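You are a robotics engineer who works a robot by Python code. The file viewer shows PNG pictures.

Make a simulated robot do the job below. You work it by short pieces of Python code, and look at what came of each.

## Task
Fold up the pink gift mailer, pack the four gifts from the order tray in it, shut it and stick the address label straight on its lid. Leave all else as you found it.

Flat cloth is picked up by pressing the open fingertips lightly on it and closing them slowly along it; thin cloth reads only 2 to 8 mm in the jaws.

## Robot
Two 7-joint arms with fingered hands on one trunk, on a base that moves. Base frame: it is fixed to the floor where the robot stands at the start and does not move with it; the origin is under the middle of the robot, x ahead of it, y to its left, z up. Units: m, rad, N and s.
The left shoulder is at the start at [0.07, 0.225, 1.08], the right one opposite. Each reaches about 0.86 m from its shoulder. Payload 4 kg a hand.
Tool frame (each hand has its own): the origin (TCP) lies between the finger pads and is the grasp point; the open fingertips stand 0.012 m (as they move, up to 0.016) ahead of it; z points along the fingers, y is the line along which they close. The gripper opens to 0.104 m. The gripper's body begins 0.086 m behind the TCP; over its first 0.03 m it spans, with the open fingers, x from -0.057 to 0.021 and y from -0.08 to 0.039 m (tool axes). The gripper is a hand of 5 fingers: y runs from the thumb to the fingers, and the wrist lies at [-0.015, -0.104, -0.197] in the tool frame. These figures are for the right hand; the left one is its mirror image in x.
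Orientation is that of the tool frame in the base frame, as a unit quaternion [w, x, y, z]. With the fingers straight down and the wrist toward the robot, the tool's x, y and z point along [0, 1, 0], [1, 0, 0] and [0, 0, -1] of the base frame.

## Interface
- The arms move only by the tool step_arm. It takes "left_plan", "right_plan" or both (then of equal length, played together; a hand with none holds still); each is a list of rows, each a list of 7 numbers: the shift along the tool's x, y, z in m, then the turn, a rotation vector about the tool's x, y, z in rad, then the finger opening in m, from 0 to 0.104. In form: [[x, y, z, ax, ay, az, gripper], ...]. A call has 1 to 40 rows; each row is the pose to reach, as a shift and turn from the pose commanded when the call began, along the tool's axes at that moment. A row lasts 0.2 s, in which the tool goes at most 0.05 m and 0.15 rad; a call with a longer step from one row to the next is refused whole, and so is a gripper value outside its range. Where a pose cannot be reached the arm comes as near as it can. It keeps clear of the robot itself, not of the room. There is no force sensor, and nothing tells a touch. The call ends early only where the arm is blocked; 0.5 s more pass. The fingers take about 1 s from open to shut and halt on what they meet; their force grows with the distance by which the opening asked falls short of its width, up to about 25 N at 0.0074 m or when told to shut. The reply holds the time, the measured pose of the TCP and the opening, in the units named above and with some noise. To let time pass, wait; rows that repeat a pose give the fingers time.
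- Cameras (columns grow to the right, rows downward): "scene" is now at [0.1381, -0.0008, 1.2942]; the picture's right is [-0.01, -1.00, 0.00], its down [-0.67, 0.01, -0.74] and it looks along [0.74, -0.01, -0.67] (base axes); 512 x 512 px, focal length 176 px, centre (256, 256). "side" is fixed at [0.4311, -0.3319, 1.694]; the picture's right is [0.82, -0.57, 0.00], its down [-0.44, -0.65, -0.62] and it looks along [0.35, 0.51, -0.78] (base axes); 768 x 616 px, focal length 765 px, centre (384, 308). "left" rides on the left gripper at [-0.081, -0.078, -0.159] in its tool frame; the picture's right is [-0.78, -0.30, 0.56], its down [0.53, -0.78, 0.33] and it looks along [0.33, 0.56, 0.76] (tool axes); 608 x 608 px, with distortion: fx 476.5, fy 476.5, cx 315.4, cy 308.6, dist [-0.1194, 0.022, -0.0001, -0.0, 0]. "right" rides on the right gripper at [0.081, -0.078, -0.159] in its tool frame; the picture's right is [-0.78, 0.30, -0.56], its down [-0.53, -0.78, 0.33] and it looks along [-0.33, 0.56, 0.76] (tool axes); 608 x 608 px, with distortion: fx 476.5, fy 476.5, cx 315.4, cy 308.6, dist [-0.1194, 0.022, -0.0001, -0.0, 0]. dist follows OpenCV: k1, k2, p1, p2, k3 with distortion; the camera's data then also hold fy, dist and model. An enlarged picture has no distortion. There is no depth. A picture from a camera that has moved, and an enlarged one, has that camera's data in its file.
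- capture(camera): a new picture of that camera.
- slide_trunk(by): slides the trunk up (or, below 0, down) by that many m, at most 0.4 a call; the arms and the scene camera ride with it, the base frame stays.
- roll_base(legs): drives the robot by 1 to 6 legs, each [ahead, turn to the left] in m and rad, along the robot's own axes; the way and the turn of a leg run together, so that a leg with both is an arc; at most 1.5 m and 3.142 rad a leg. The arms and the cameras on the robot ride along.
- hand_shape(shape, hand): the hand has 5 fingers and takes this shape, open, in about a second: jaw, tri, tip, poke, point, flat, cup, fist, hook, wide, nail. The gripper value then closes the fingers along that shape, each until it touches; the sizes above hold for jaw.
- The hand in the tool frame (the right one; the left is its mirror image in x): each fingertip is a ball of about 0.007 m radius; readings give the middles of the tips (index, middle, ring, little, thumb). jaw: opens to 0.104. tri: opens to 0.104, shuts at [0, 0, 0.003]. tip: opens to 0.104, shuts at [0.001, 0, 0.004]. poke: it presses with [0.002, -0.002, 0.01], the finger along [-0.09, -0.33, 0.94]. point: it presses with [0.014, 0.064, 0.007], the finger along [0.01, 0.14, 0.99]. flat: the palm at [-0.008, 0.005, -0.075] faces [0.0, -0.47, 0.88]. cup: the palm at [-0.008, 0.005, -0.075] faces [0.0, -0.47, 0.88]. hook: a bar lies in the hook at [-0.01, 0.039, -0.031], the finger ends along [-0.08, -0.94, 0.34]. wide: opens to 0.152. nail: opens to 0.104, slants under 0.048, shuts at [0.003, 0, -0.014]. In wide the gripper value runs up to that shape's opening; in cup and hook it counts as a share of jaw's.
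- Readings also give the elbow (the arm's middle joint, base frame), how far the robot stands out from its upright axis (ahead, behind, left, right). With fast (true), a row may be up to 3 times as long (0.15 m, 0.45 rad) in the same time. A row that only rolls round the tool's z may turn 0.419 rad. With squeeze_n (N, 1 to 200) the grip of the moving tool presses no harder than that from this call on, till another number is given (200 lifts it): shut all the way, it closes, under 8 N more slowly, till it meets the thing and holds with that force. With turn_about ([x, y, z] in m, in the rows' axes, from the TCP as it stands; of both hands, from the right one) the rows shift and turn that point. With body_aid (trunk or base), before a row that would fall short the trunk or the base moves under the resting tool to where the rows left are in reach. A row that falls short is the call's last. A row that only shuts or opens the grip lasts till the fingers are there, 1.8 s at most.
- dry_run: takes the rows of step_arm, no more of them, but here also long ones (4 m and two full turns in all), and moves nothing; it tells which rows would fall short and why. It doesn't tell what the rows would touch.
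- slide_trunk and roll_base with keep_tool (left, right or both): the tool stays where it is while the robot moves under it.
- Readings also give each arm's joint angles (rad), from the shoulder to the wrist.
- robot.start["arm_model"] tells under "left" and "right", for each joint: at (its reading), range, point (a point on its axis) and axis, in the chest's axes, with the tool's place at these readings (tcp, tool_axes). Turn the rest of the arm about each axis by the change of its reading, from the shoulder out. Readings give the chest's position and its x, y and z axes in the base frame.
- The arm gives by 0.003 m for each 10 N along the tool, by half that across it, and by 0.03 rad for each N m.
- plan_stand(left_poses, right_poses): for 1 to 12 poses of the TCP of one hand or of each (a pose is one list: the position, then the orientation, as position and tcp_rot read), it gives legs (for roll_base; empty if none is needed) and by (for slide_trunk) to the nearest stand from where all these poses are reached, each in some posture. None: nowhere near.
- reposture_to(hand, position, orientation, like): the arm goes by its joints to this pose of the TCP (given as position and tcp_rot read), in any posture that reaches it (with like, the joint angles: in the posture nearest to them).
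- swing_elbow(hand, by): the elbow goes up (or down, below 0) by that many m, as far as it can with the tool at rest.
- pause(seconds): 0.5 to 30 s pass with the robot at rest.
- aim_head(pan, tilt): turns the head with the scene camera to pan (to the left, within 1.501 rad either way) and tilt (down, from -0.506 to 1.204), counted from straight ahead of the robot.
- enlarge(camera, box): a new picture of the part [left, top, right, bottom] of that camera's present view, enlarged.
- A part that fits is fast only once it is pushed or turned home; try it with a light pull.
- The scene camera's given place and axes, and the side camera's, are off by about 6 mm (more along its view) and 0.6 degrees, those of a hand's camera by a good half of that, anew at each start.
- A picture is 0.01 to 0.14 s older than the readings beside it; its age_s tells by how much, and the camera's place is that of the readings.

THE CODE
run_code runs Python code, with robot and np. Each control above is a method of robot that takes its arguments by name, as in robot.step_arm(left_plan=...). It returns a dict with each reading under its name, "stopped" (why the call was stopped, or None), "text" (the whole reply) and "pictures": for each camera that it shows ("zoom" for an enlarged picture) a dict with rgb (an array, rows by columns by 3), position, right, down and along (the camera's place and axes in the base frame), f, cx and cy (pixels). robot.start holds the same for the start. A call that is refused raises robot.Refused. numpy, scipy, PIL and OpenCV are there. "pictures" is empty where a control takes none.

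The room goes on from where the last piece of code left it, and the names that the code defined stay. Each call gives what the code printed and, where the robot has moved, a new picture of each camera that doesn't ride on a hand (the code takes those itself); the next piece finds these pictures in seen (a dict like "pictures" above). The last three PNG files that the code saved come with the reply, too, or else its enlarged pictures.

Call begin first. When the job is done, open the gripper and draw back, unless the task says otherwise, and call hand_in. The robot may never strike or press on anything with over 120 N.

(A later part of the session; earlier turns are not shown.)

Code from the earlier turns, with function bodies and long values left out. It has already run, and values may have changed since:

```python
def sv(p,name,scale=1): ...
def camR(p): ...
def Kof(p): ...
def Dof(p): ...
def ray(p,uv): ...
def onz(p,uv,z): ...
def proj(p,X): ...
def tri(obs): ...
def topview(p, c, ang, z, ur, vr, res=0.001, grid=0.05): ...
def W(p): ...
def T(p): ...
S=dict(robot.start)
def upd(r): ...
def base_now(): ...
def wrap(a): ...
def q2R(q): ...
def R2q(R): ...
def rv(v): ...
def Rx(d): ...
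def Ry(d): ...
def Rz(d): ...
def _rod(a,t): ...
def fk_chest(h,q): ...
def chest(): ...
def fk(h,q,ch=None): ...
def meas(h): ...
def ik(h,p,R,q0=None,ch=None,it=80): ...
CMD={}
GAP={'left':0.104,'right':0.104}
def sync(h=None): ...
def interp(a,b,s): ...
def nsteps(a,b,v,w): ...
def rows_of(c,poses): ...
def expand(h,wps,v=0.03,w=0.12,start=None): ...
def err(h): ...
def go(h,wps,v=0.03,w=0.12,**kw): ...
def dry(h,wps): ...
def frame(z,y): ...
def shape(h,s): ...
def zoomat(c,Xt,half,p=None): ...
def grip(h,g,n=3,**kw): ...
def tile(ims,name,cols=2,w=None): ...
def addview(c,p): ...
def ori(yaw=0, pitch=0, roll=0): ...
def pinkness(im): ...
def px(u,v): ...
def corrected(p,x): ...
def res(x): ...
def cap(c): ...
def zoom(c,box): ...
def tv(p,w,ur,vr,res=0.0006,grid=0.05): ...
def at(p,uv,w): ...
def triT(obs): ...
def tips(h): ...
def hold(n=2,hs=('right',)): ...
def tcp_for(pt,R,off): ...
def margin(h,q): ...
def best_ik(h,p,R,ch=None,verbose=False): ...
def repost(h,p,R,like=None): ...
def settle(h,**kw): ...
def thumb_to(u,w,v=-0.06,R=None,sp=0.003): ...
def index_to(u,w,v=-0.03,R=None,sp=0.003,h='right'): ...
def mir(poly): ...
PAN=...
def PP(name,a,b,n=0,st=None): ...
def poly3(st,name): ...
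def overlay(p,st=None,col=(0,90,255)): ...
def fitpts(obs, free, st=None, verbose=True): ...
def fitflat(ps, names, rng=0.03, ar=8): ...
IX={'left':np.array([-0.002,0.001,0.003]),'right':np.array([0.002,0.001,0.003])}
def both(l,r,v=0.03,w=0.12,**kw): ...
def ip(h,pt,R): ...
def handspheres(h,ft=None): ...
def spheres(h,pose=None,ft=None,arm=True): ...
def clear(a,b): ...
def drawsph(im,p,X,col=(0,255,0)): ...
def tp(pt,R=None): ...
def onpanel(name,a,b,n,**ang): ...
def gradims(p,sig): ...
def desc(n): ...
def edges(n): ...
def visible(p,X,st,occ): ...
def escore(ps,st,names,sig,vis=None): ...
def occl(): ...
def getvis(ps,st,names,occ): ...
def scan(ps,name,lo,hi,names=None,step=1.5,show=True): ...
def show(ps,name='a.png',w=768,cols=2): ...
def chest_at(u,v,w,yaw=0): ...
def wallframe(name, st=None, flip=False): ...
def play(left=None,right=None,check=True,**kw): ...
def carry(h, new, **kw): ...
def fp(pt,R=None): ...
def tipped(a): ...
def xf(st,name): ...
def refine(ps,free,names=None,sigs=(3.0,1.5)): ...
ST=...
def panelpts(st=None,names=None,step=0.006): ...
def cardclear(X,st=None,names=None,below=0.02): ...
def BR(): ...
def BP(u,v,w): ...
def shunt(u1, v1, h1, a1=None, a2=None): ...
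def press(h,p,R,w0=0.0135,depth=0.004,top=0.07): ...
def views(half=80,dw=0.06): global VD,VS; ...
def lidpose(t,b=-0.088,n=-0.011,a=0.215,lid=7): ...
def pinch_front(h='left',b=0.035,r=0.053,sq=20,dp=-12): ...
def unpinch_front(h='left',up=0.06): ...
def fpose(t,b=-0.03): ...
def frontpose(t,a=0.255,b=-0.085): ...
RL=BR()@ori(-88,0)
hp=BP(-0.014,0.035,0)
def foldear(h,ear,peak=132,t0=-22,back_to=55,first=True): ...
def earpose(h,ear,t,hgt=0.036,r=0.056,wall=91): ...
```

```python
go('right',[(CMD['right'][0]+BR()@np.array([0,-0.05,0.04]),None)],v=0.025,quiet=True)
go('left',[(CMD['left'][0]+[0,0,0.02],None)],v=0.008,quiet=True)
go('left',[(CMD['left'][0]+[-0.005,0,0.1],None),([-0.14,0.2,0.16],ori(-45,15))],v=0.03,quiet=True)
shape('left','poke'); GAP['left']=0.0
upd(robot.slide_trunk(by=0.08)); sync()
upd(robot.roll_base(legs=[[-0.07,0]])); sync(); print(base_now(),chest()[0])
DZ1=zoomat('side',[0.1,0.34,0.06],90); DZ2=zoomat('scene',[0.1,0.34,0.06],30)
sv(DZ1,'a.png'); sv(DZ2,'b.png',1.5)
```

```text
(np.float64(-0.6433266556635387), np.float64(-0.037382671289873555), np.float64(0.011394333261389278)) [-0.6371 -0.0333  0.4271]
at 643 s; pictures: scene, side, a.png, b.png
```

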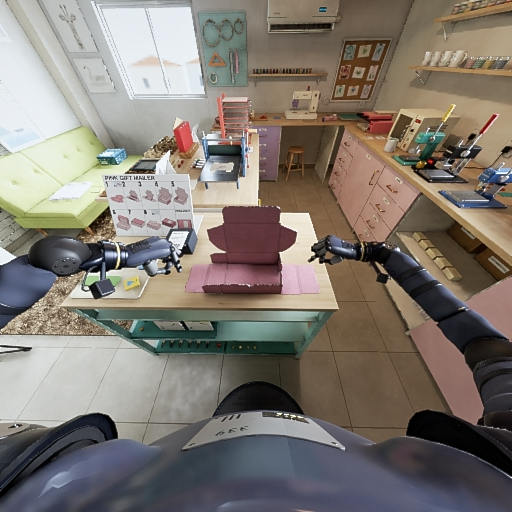

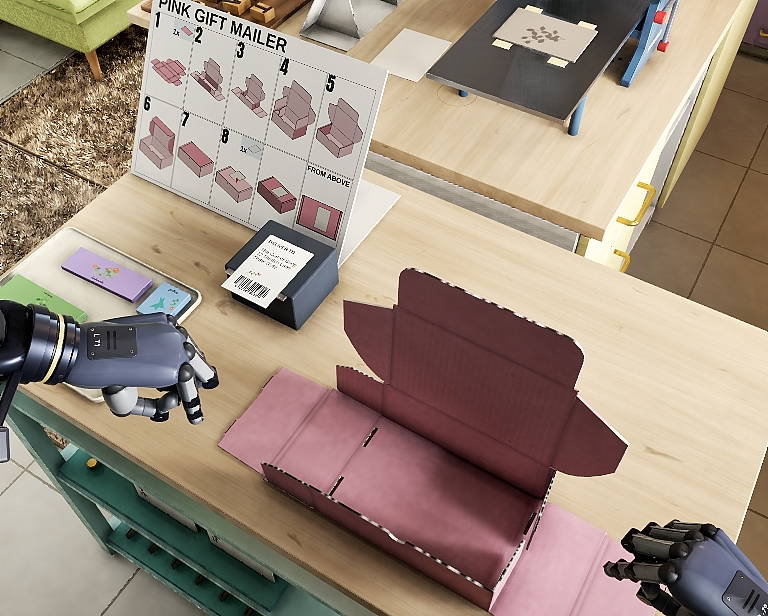

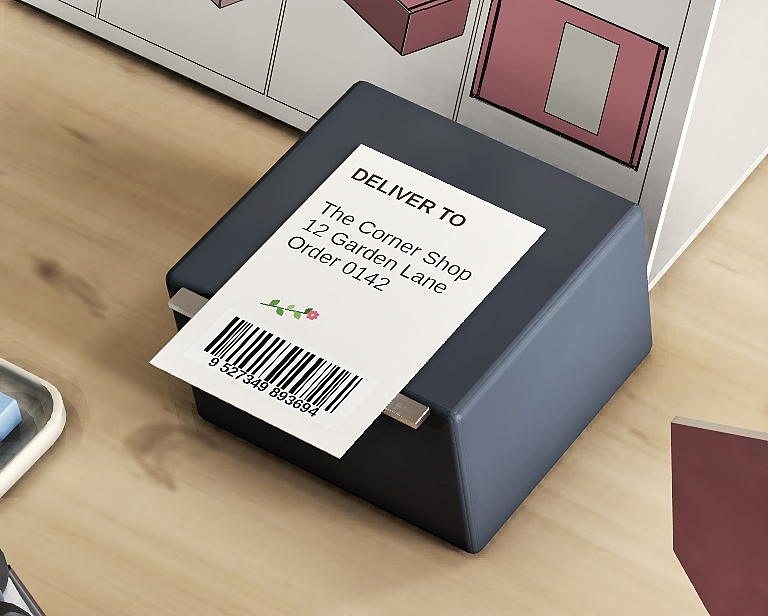

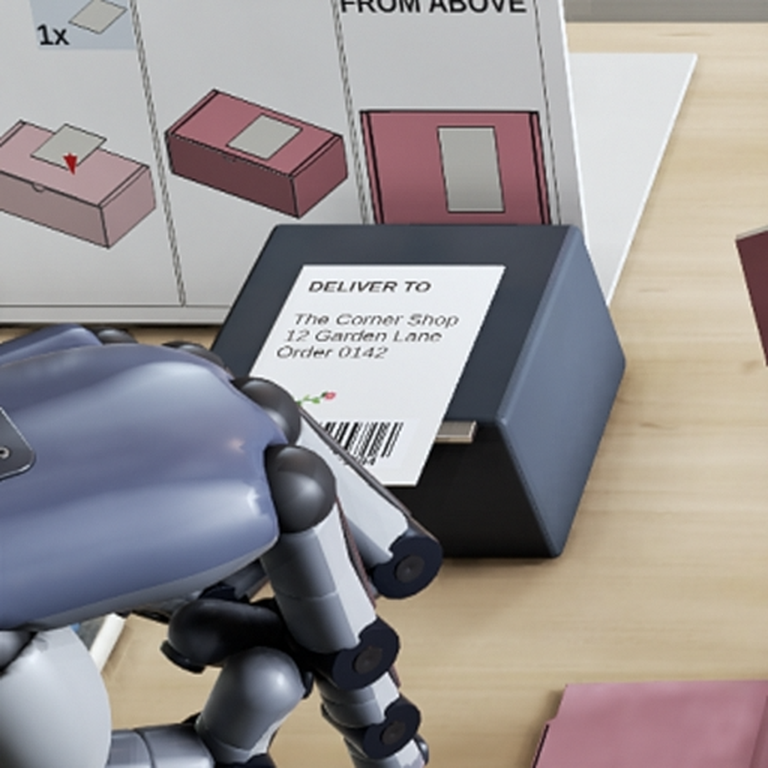

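```python
for a,b in(((361,144),(303,265)),((546,228),(505,265)),((341,458),(416,485)),((455,415),(497,420)),((640,206),(578,228)),((474,553),(560,557))):
    print(triT([(DZ1,a),(DZ2,(b[0]/1.5,b[1]/1.5))]))
def boxdist(X,lo,hi):
    d=np.maximum(np.maximum(np.array(lo)-X[:,:3],X[:,:3]-np.array(hi)),0); return float((np.linalg.norm(d,axis=1)-X[:,3]).min())
def obst(X): return dict(disp=round(boxdist(X,[0.03,0.28,0],[0.18,0.4,0.082]),3),tray=round(boxdist(X,[-0.175,0.43,0],[0.05,0.75,0.025]),3),board=round(boxdist(X,[0.18,0.29,0],[0.38,0.73,0.33]),3),table=round(boxdist(X,[-0.208,-0.335,-0.03],[0.4,0.75,0.0]),3))
views(half=70,dw=0.07); refine([VS,VD],['u','v','yaw','F','B','eFR','eBR'])
hold(2,('left','right')); IX['left']=np.array([-0.002,0.001,0.003]); IX['right']=np.array([0.002,0.001,0.003])
RLp=ori(-10,22,8);RRp=ori(10,22,-8)
pl_=PP('iL',0.073+0.016,0.232);pr_=PP('iR',0.073+0.016,-0.232)
for h,p,R in(('left',pl_,RLp),('right',pr_,RRp)):
    for du in(0,-0.11):
        s=dict(ST);s['u']+=min(0,du+0.01); X=spheres(h,ip(h,[p[0]+du,p[1],0.007],R)); print(h,obst(X),cardclear(X,s),ik(h,*ip(h,[p[0]+du,p[1],0.007],R))[1])
```

```text
(array([0.1448, 0.3792, 0.0773]), [0.0002, 0.0002])
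(array([0.1442, 0.3029, 0.0776]), [0.0004, 0.0004])
(array([0.0308, 0.3043, 0.0764]), [0.0004, 0.0004])
(array([0.0657, 0.2861, 0.073 ]), [0.0002, 0.0002])
(array([0.1726, 0.2841, 0.072 ]), [0.0008, 0.0008])
(array([0.0625, 0.283 , 0.0047]), [0.0009, 0.0009])
{'u': -0.0731, 'v': -0.006, 'yaw': -0.5, 'F': 87.0, 'B': 85.5, 'eFR': 89.5, 'eBR': 82.4}
left {'disp': 0.013, 'tray': 0.168, 'board': 0.144, 'table': -0.0} {'iL': (0.008, 10)} 3.393978267117253e-05
left {'disp': 0.103, 'tray': 0.168, 'board': 0.249, 'table': -0.0} {'iL': (-0.001, 10)} 9.166878183041423e-05
right {'disp': 0.45, 'tray': 0.574, 'board': 0.53, 'table': -0.0} {'iR': (0.009, 10)} 1.1755693119193255e-06
right {'disp': 0.5, 'tray': 0.579, 'board': 0.576, 'table': -0.0} {'iR': (-0.0, 10)} 7.281801224749186e-06
at 644 s; pictures: scene, side, 917_zoom.png, 919_zoom.png
```

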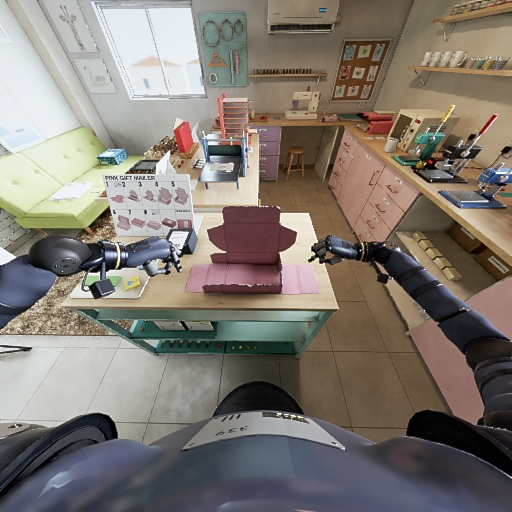

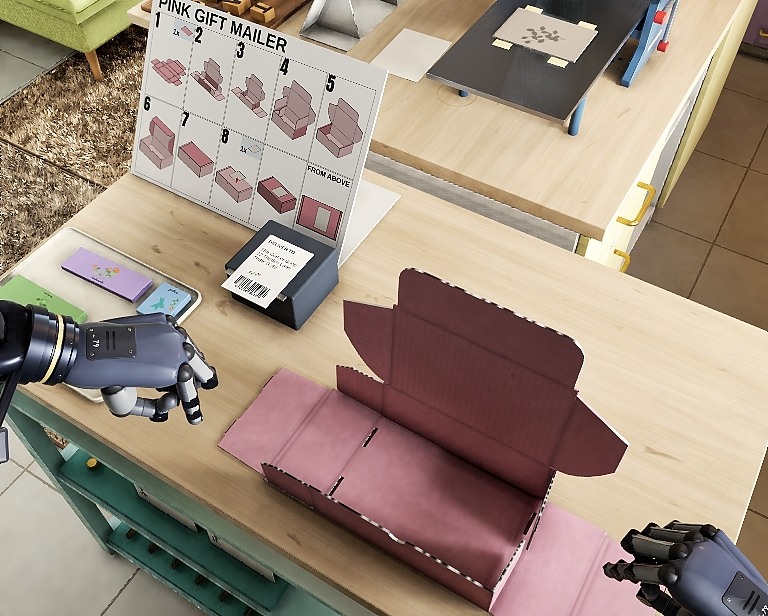

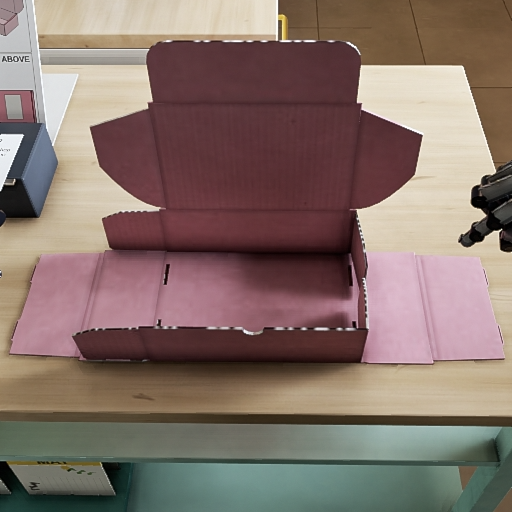

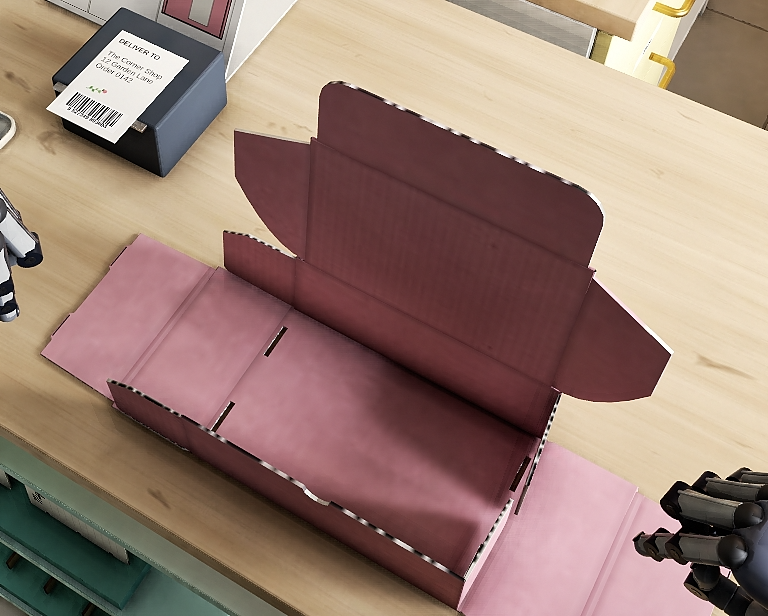

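```python
import inspect, time
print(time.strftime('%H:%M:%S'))
print(ST)
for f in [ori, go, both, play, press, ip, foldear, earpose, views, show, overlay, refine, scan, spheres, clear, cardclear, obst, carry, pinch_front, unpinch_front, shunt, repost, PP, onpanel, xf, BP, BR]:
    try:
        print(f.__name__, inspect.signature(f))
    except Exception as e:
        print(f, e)
print(PAN)
ps=views(0.33,0.03)
show([VS,VD])
```

```text
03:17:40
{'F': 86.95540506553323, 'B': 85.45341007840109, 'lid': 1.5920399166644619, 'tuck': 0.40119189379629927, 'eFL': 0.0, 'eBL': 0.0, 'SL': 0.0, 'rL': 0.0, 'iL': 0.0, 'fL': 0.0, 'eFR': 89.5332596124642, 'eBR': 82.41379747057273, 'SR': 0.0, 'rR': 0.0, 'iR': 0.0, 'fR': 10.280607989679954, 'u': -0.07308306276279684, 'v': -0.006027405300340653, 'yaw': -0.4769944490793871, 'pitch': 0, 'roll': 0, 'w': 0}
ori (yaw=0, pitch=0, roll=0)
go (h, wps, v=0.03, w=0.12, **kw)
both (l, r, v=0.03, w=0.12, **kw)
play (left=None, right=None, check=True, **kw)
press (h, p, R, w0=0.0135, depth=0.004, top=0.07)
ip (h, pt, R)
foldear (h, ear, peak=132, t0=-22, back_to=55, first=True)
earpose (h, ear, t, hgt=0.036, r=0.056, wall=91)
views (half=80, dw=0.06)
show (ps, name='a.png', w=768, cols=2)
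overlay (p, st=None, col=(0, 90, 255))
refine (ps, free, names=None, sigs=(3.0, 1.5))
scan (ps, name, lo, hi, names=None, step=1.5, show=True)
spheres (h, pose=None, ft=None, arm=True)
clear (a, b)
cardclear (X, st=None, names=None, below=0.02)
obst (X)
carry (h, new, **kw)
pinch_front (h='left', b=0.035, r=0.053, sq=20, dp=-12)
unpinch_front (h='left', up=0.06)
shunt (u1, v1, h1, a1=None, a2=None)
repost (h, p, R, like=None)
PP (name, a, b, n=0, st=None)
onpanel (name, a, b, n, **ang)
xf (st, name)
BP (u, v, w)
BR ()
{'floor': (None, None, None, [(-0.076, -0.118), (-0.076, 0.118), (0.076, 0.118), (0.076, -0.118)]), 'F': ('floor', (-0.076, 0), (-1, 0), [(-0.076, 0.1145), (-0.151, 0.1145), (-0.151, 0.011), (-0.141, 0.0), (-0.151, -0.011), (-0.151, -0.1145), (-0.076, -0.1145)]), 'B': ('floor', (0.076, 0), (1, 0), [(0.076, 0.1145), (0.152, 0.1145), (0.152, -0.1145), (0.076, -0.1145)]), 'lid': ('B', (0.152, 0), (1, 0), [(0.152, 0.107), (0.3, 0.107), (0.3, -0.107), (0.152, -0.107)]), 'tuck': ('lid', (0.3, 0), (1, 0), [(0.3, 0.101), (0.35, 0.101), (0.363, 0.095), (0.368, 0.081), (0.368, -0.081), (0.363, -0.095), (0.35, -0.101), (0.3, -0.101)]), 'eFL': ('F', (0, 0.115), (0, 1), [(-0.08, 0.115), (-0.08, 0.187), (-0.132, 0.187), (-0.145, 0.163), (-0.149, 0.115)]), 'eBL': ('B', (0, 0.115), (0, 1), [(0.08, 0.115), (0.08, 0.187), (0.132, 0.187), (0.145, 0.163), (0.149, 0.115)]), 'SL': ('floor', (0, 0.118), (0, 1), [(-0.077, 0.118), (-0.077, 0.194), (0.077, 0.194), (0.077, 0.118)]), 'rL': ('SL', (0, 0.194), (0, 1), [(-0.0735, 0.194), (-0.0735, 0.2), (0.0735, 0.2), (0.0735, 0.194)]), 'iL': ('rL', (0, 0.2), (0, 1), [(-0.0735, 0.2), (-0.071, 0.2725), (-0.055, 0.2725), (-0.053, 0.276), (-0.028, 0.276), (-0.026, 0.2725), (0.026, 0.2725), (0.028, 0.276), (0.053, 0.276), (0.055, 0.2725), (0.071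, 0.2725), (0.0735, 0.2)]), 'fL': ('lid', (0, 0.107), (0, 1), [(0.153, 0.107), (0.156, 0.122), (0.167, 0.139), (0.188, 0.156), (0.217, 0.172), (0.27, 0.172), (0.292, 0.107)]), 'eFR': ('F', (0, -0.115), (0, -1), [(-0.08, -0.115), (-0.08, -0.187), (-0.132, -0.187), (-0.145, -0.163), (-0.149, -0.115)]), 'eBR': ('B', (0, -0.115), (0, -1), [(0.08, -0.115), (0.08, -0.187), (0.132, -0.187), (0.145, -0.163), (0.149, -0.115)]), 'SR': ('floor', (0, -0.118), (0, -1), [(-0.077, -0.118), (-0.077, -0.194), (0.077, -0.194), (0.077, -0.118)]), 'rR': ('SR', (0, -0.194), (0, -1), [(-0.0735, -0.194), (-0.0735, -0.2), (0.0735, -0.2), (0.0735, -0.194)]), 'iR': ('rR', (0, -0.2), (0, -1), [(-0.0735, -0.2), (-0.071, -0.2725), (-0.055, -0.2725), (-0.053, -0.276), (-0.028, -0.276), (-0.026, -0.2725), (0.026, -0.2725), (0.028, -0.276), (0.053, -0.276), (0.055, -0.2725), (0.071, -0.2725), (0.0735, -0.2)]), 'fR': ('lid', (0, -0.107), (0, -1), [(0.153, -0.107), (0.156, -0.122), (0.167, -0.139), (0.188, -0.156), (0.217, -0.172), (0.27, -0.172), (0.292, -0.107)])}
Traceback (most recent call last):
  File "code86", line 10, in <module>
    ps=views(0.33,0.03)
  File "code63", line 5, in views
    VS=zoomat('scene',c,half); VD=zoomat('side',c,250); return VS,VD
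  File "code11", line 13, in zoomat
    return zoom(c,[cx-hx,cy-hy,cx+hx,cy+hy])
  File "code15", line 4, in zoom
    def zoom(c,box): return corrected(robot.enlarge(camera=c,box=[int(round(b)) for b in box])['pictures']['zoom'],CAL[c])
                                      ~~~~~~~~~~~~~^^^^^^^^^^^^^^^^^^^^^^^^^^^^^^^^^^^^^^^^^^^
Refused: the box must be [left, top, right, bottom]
at 644 s; pictures: none, as the robot has not moved
```

```python
ps=views(110,0.03)
show([VS,VD])
p=cap('scene'); 
from PIL import Image
Image.fromarray(p['rgb']).resize((1024,1024)).save('b.png')
p=cap('side'); Image.fromarray(p['rgb']).save('c.png')
```

```text
at 644 s; pictures: a.png, b.png, c.png
```

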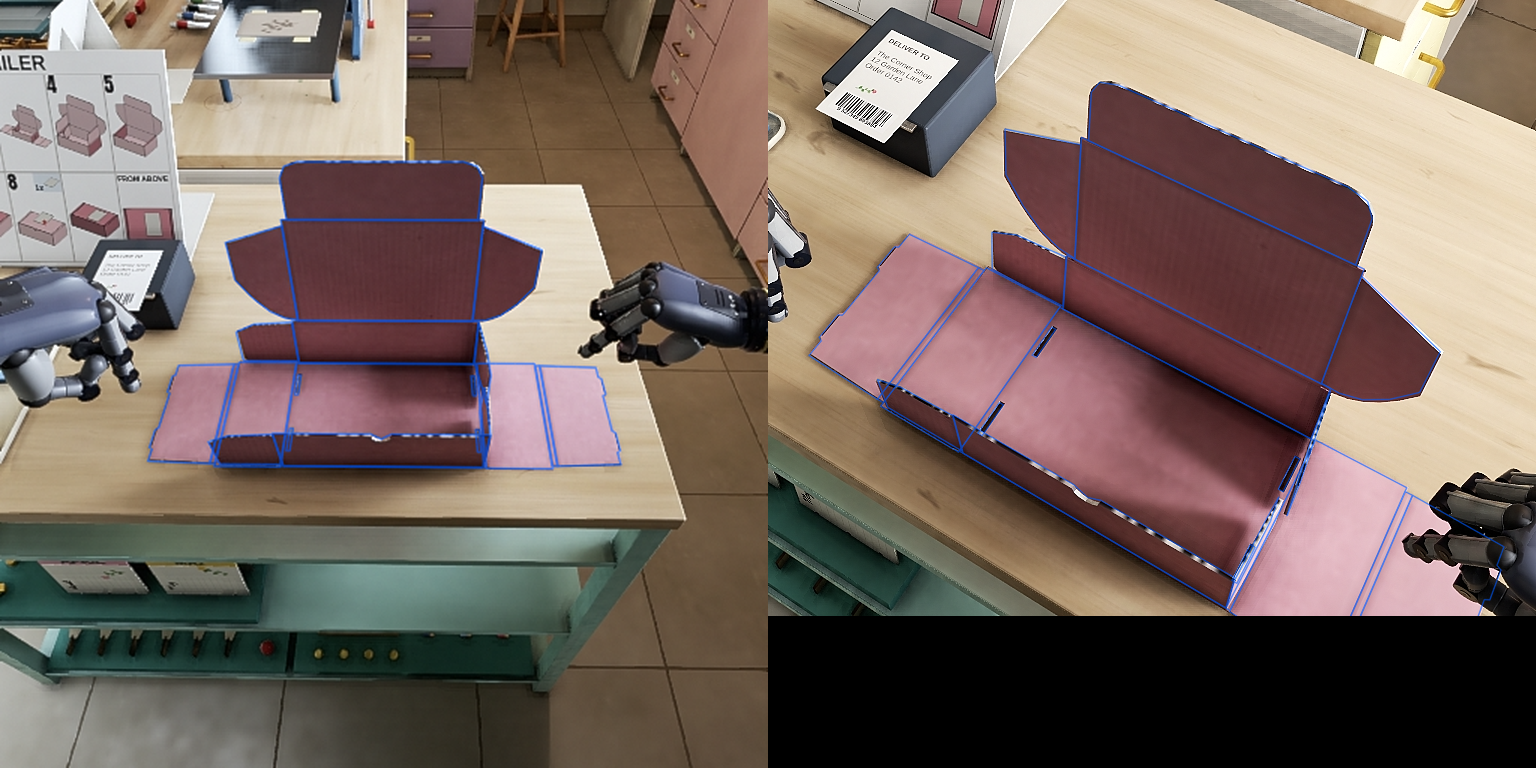

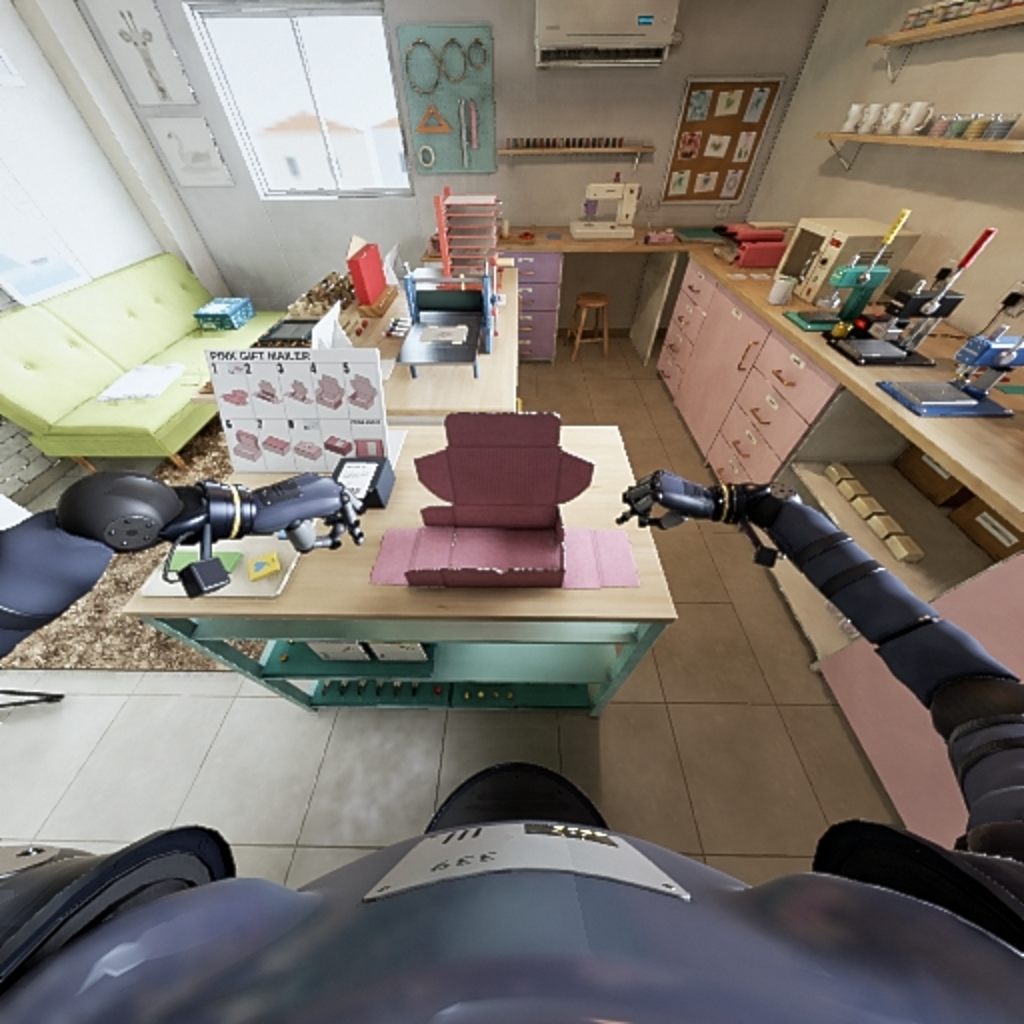

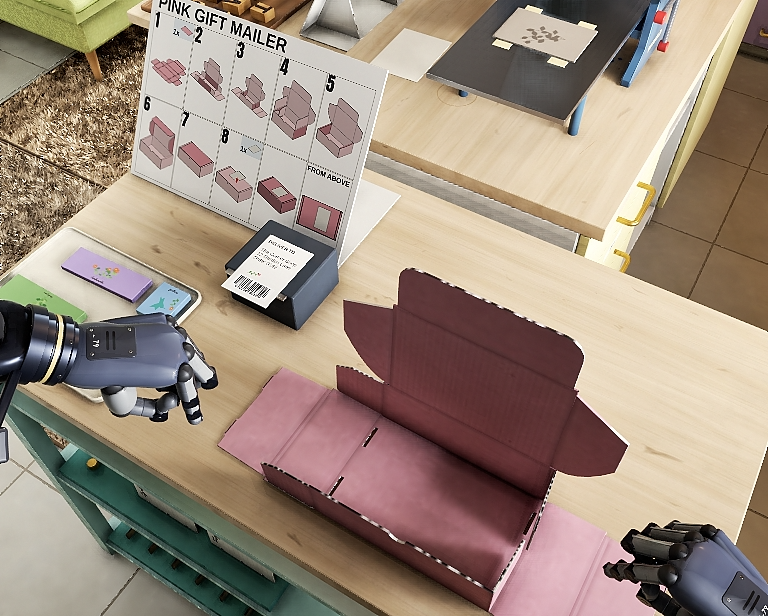

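```python
print(S.keys())
print(base_now(), chest())
print(meas('left'), meas('right'))
print(IX)
sp=spheres('left'); print(type(sp), np.shape(sp)); print(sp[:5] if not isinstance(sp,tuple) else [np.shape(x) for x in sp])
print(obst(sp))
print(cardclear(sp))
import dis
print(ip('left',np.array([0,0,0.]),ori(0,0,0)))
```

```text
dict_keys(['stopped', 'text', 'clock', 'left_position', 'left_tcp_rot', 'left_finger_gap', 'left_shape', 'left_fingertips', 'left_joint angles', 'left_elbow', 'right_position', 'right_tcp_rot', 'right_finger_gap', 'right_shape', 'right_fingertips', 'right_joint angles', 'right_elbow', 'trunk travel left (down, up)', 'robot x, y, heading', 'stands out', 'chest position', 'chest axes', 'head pan, tilt', 'pictures', 'arm_model', "right joints allow a turn about the tool's z of", "left joints allow a turn about the tool's z of", 'right hand out of reach, approached as far as the arm can', 'left hand out of reach, approached as far as the arm can', 'cut short'])
(np.float64(-0.6433266556635387), np.float64(-0.037382671289873555), np.float64(0.011394333261389278)) (array([-0.6377, -0.0346,  0.4273]), array([[ 1.    , -0.0119,  0.0003],
       [ 0.0119,  1.    , -0.    ],
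       [-0.0003,  0.    ,  1.    ]]))
(array([-0.2068,  0.1944,  0.2388]), array([[ 0.711 ,  0.6804,  0.1779],
       [ 0.7032, -0.6868, -0.1839],
       [-0.003 ,  0.2558, -0.9667]])) (array([-0.1082, -0.2139,  0.1606]), array([[-0.9815,  0.1385,  0.1322],
       [ 0.1913,  0.6881,  0.6999],
       [ 0.006 ,  0.7123, -0.7019]]))
{'left': array([-0.002,  0.001,  0.003]), 'right': array([0.002, 0.001, 0.003])}
<class 'numpy.ndarray'> (93, 4)
[[-0.2104  0.187   0.3223  0.011 ]
 [-0.2089  0.1863  0.3115  0.0105]
 [-0.2074  0.1857  0.3006  0.01  ]
 [-0.2059  0.185   0.2898  0.0095]
 [-0.2043  0.1844  0.2789  0.009 ]]
{'disp': 0.29, 'tray': 0.313, 'board': 0.346, 'table': 0.229}
{}
(array([-0.001,  0.002,  0.003]), array([[ 0.,  1.,  0.],
       [ 1.,  0.,  0.],
       [ 0.,  0., -1.]]))
at 644 s; pictures: none, as the robot has not moved
```

```python
def chk(h,p,R,label='',names=None):
    X=spheres(h,(p,R))
    print(label,h,np.round(p,3),obst(X),cardclear(X,names=names))
for b,Rl in [(0.232,ori(-10,22,8)),(0.22,ori(-10,22,8)),(0.225,ori(-10,22,0)),(0.225,ori(-10,30,8)),(0.225,ori(0,22,8)),(0.225,ori(-20,22,8)),(0.225,ori(-10,15,0))]:
    pt=PP('iL',0.089,b); pt[2]=0.0068
    p,R=ip('left',pt,Rl); chk('left',p,R,str(b))
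    p2=p+[-0.107,0,0]; chk('left',p2,R,' end')
    print('   ',best_ik('left',p,R) if False else '')
pt=PP('iR',0.089,-0.225); pt[2]=0.0068
p,R=ip('right',pt,ori(10,22,-8)); chk('right',p,R)
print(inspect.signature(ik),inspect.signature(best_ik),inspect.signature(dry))
print(S['left_fingertips'],S['right_fingertips'])
```

```text
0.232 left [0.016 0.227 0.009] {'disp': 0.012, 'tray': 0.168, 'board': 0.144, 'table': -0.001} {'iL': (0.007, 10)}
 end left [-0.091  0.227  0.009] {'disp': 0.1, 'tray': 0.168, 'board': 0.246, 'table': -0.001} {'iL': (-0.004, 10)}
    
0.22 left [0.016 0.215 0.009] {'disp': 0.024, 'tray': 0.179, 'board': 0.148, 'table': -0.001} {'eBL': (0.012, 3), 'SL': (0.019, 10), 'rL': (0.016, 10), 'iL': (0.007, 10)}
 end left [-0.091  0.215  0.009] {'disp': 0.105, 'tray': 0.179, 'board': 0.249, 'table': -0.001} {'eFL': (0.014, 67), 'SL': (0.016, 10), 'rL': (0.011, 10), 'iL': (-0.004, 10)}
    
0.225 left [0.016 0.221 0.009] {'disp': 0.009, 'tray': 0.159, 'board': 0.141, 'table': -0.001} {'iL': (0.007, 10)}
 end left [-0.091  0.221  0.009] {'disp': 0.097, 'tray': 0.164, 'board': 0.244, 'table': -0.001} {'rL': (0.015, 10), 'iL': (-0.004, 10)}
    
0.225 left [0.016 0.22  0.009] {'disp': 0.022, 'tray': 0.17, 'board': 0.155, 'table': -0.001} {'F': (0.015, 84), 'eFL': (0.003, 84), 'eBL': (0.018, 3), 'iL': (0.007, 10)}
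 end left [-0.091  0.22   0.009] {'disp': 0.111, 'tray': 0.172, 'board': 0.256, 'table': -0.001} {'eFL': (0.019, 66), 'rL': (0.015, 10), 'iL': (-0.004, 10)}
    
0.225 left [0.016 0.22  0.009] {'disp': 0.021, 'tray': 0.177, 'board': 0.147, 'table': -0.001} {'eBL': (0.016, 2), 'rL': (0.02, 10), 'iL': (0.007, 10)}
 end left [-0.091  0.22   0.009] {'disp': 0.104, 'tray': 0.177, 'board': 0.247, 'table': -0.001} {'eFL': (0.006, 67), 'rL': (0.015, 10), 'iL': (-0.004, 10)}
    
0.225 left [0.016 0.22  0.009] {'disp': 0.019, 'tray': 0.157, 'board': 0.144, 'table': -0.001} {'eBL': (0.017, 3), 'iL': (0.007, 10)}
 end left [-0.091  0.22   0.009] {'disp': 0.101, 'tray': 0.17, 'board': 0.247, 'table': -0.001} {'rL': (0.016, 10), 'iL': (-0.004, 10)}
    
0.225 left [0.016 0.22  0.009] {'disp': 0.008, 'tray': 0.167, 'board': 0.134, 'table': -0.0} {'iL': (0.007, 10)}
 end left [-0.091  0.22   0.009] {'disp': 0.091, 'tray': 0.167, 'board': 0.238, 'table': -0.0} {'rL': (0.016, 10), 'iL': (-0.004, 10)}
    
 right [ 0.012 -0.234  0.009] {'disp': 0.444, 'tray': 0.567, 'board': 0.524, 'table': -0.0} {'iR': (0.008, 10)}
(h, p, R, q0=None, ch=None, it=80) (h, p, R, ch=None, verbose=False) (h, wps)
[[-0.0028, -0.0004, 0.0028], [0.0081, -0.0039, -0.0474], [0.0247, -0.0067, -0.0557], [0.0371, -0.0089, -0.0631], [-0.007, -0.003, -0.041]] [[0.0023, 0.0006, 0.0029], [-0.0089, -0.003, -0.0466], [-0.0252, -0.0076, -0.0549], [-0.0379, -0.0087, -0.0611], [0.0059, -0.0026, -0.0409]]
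at 644 s; pictures: none, as the robot has not moved
```

```python
from scipy.spatial.transform import Rotation as Rot, Slerp
def pathchk(h,wps,names=None,n=6,below=0.02,start=None,st=None):
    p0,R0=meas(h) if start is None else start
    out={}
    for i,wp in enumerate(wps):
        p1,R1=wp[0],wp[1]
        sl=Slerp([0,1],Rot.from_matrix([R0,R1]))
        seg={}
        for t in np.linspace(0,1,n+1)[1:]:
            X=spheres(h,(p0+(np.array(p1)-p0)*t,sl(t).as_matrix()))
            for k,v in obst(X).items():
                if v<0.03: seg[k]=min(seg.get(k,(9,)),(round(float(v),3),round(t,2)))
            for k,v in cardclear(X,st=st,names=names,below=below).items():
                seg[k]=min(seg.get(k,(9,)),(round(float(v[0]),3),round(t,2),v[1]))
        print(h,'seg',i,seg)
        p0,R0=np.array(p1),R1
RLp=ori(-10,22,8); RRp=ori(10,22,-8)
pl_=PP('iL',0.089,0.224); pl_[2]=0.0068
pr_=PP('iR',0.089,-0.224); pr_[2]=0.0068
IX['left']=np.array([-0.0028,-0.0002,0.0028]); IX['right']=np.array([0.0023,0.0006,0.0029])
def wp(h,pt,R,g=0): 
    p,R=ip(h,np.array(pt),R); return (p,R,g)
WL=[wp('left',pl_+[-0.05,0.015,0.12],RLp),wp('left',pl_+[-0.01,0.005,0.04],RLp),wp('left',pl_+[0,0,0.012],RLp)]
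WR=[wp('right',pr_+[-0.05,-0.03,0.12],RRp),wp('right',pr_+[-0.01,-0.005,0.04],RRp),wp('right',pr_+[0,0,0.012],RRp)]
pathchk('left',WL); pathchk('right',WR)
print(dry('left',WL+[wp('left',pl_+[-0.107,0,0],RLp)])); print(dry('right',WR+[wp('right',pr_+[-0.107,0,0],RRp)]))
```

```text
left seg 0 {}
left seg 1 {}
left seg 2 {'disp': (0.023, np.float64(1.0)), 'table': (0.012, np.float64(1.0)), 'iL': (0.015, np.float64(1.0), 10), 'eBL': (0.019, np.float64(1.0), 3)}
right seg 0 {}
right seg 1 {}
right seg 2 {'table': (0.012, np.float64(1.0)), 'iR': (0.015, np.float64(1.0), 10)}
every row is in reach
left fingertips at the last pose, as now bent (base frame): [[0.595, 0.154, 0.828], [0.572, 0.153, 0.874], [0.561, 0.166, 0.882], [0.554, 0.175, 0.889], [0.579, 0.141, 0.867]]
every row is in reach
right fingertips at the last pose, as now bent (base frame): [[0.776, -0.255, 0.829], [0.759, -0.271, 0.875], [0.762, -0.287, 0.883], [0.764, -0.3, 0.889], [0.754, -0.258, 0.868]]
at 644 s; pictures: scene, side
```

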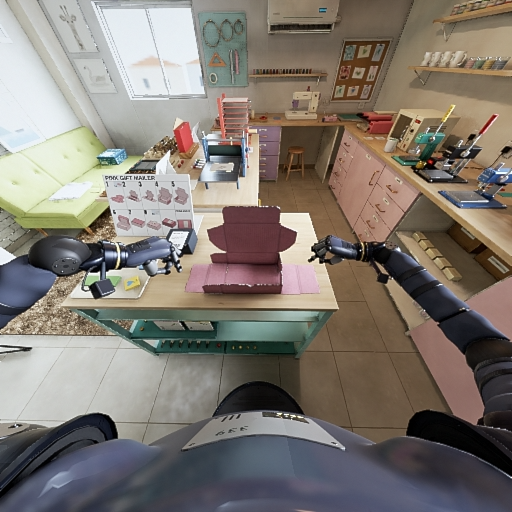

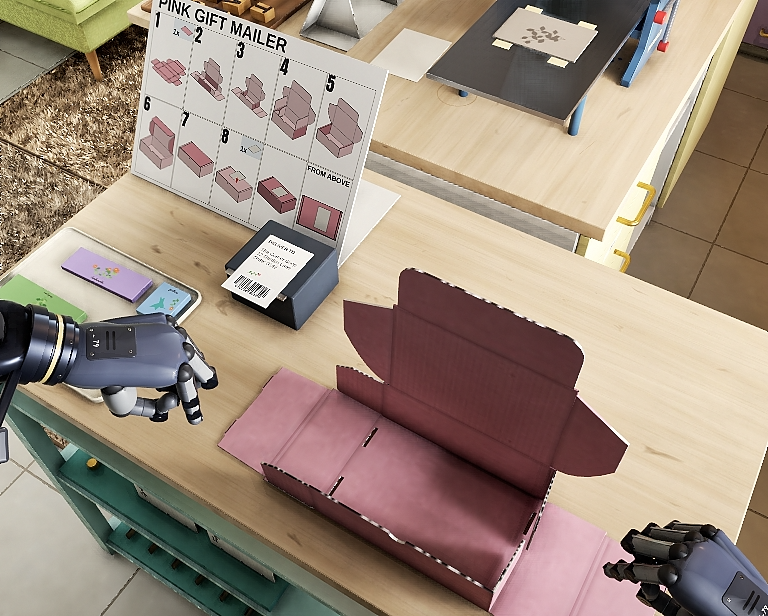

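```python
both(WL[:2],WR[:2],v=0.03)
both(WL[2:],WR[2:],v=0.015)
settle('left'); settle('right')
print(tips('left')[0],pl_,tips('right')[0],pr_)
ps=views(110,0.03)
show([VS,VD,cap('left'),cap('right')])
```

```text
left at [0.0095 0.226  0.0513] err [0.0023 0.0013 0.0015] [ 0.0026 -0.0051 -0.0059] gap 0.0001
right at [ 0.0016 -0.238   0.0519] err [-0.0011 -0.0001  0.0024] [ 0.0006 -0.0033 -0.0006] gap 0.0
left at [0.0186 0.2189 0.0227] err [ 0.0013 -0.0008  0.0009] [-0.     -0.0043 -0.0064] gap 0.0001
right at [ 0.0102 -0.2335  0.0233] err [-0.0024 -0.0005  0.0018] [ 0.0006 -0.0033 -0.0006] gap 0.0
left at [0.017  0.2208 0.0229] err [-0.0002  0.0011  0.0011] [-0.0062  0.0069  0.0042] gap 0.0001
right at [ 0.0129 -0.2334  0.0215] err [ 0.0002 -0.0004 -0.    ] [ 0.0006 -0.0033 -0.0006] gap 0.0
[0.0174 0.2183 0.0199] [0.0178 0.2172 0.0068] [ 0.0143 -0.2312  0.0188] [ 0.014  -0.2308  0.0068]
at 653 s; pictures: scene, side, a.png
```

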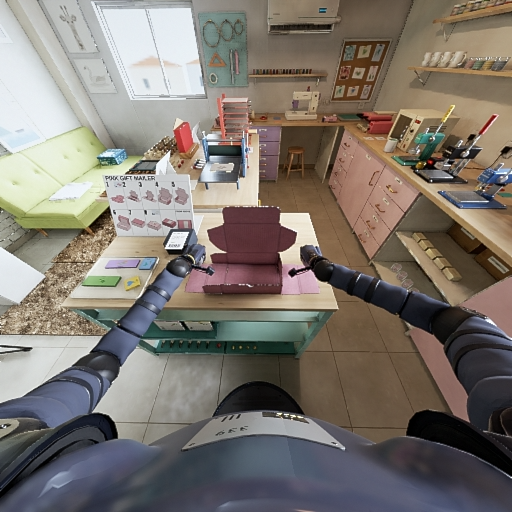

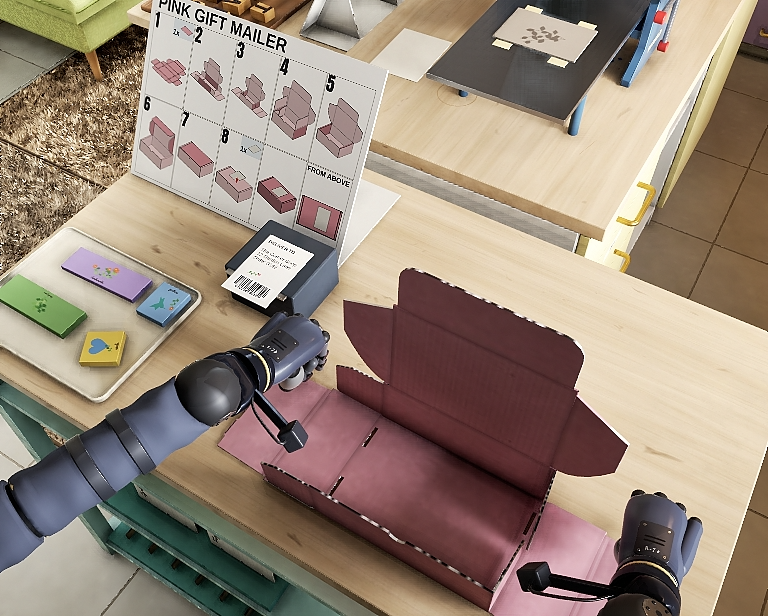

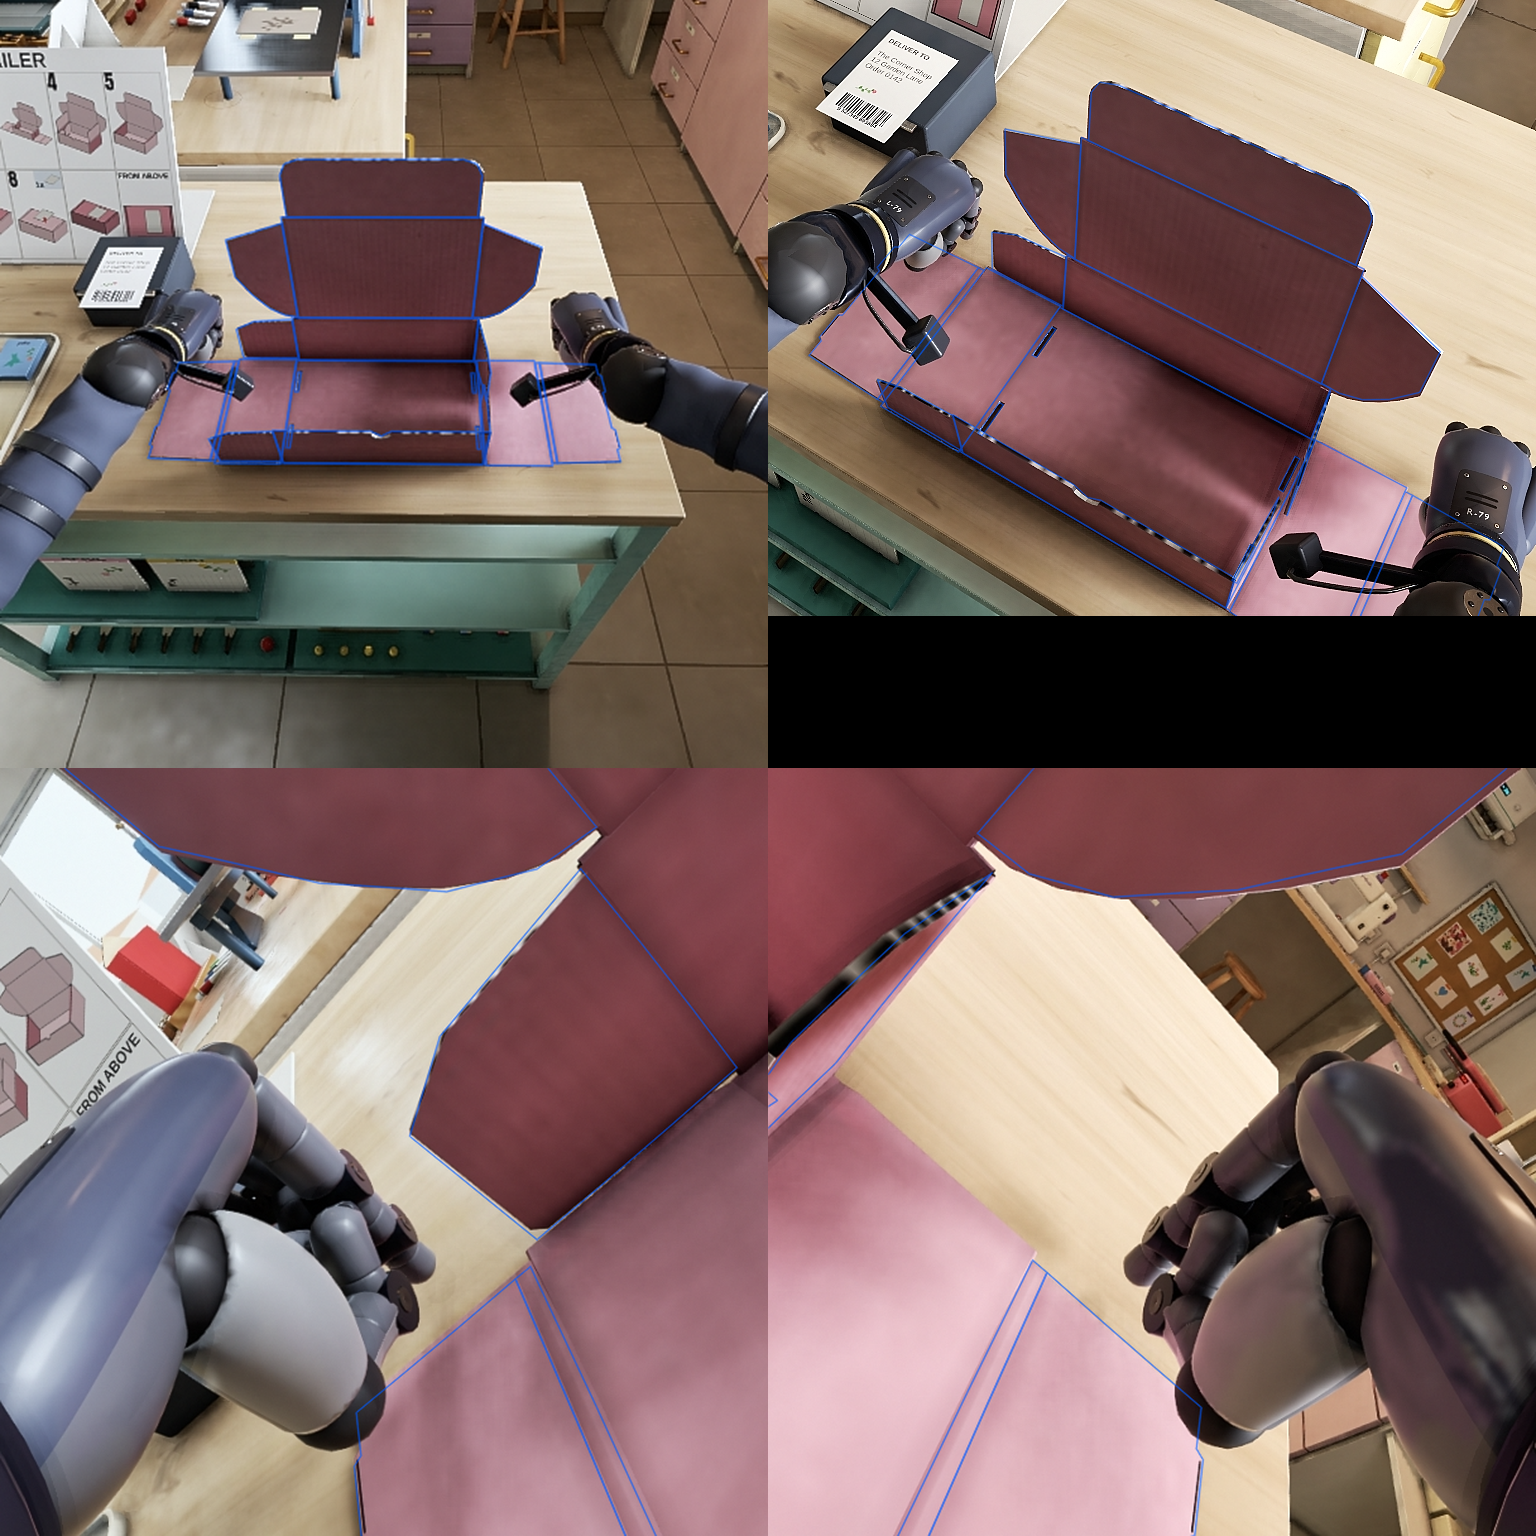

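```python
both([wp('left',pl_,RLp)],[wp('right',pr_,RRp)],v=0.006)
print(tips('left')[0],tips('right')[0])
el=pl_.copy(); er=pr_.copy(); el[0]=-0.087; er[0]=-0.087
both([wp('left',el,RLp)],[wp('right',er,RRp)],v=0.007)
print(tips('left')[0],tips('right')[0])
both([wp('left',el+[0.01,0,0.002],RLp),wp('left',el+[0.005,0.02,0.06],RLp)],[wp('right',er+[0.01,0,0.002],RRp),wp('right',er+[0.005,-0.02,0.06],RRp)],v=0.02)
ST.update(u=-0.166,yaw=0)
ps=views(110,0.03); ps=[VS,VD,cap('left'),cap('right')]
refine(ps,['u','v','yaw'])
print(ST)
show(ps)
```

```text
left at [0.0174 0.2174 0.0099] err [ 0.0002 -0.0023  0.0001] [-0.005   0.0055  0.0027] gap 0.0001
right at [ 0.0125 -0.2314  0.0111] err [-0.0002  0.0015  0.0016] [ 0.0006 -0.0033 -0.0006] gap 0.0
[0.019  0.2157 0.0066] [ 0.0139 -0.2293  0.0084]
left at [-0.0883  0.2183  0.0115] err [-0.0008 -0.0015  0.0017] [-0.005   0.0055  0.0027] gap 0.0001
right at [-0.0868 -0.231   0.0119] err [0.0016 0.0019 0.0024] [-0.0013  0.0026 -0.0013] gap 0.0
[-0.0877  0.216   0.0089] [-0.0854 -0.2287  0.0089]
left at [-0.0827  0.2393  0.0712] err [-0.0001 -0.0004  0.0014] [-0.005   0.0055  0.0027] gap 0.0001
right at [-0.0829 -0.2527  0.0713] err [0.0005 0.0003 0.0018] [-0.0013  0.0026 -0.0013] gap 0.0
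{'u': -0.1564, 'v': -0.0048, 'yaw': 0.1}
{'F': 86.95540506553323, 'B': 85.45341007840109, 'lid': 1.5920399166644619, 'tuck': 0.40119189379629927, 'eFL': 0.0, 'eBL': 0.0, 'SL': 0.0, 'rL': 0.0, 'iL': 0.0, 'fL': 0.0, 'eFR': 89.5332596124642, 'eBR': 82.41379747057273, 'SR': 0.0, 'rR': 0.0, 'iR': 0.0, 'fR': 10.280607989679954, 'u': -0.15641163126357077, 'v': -0.004773406427700338, 'yaw': 0.08232601899114506, 'pitch': 0, 'roll': 0, 'w': 0}
at 659 s; pictures: scene, side, a.png
```

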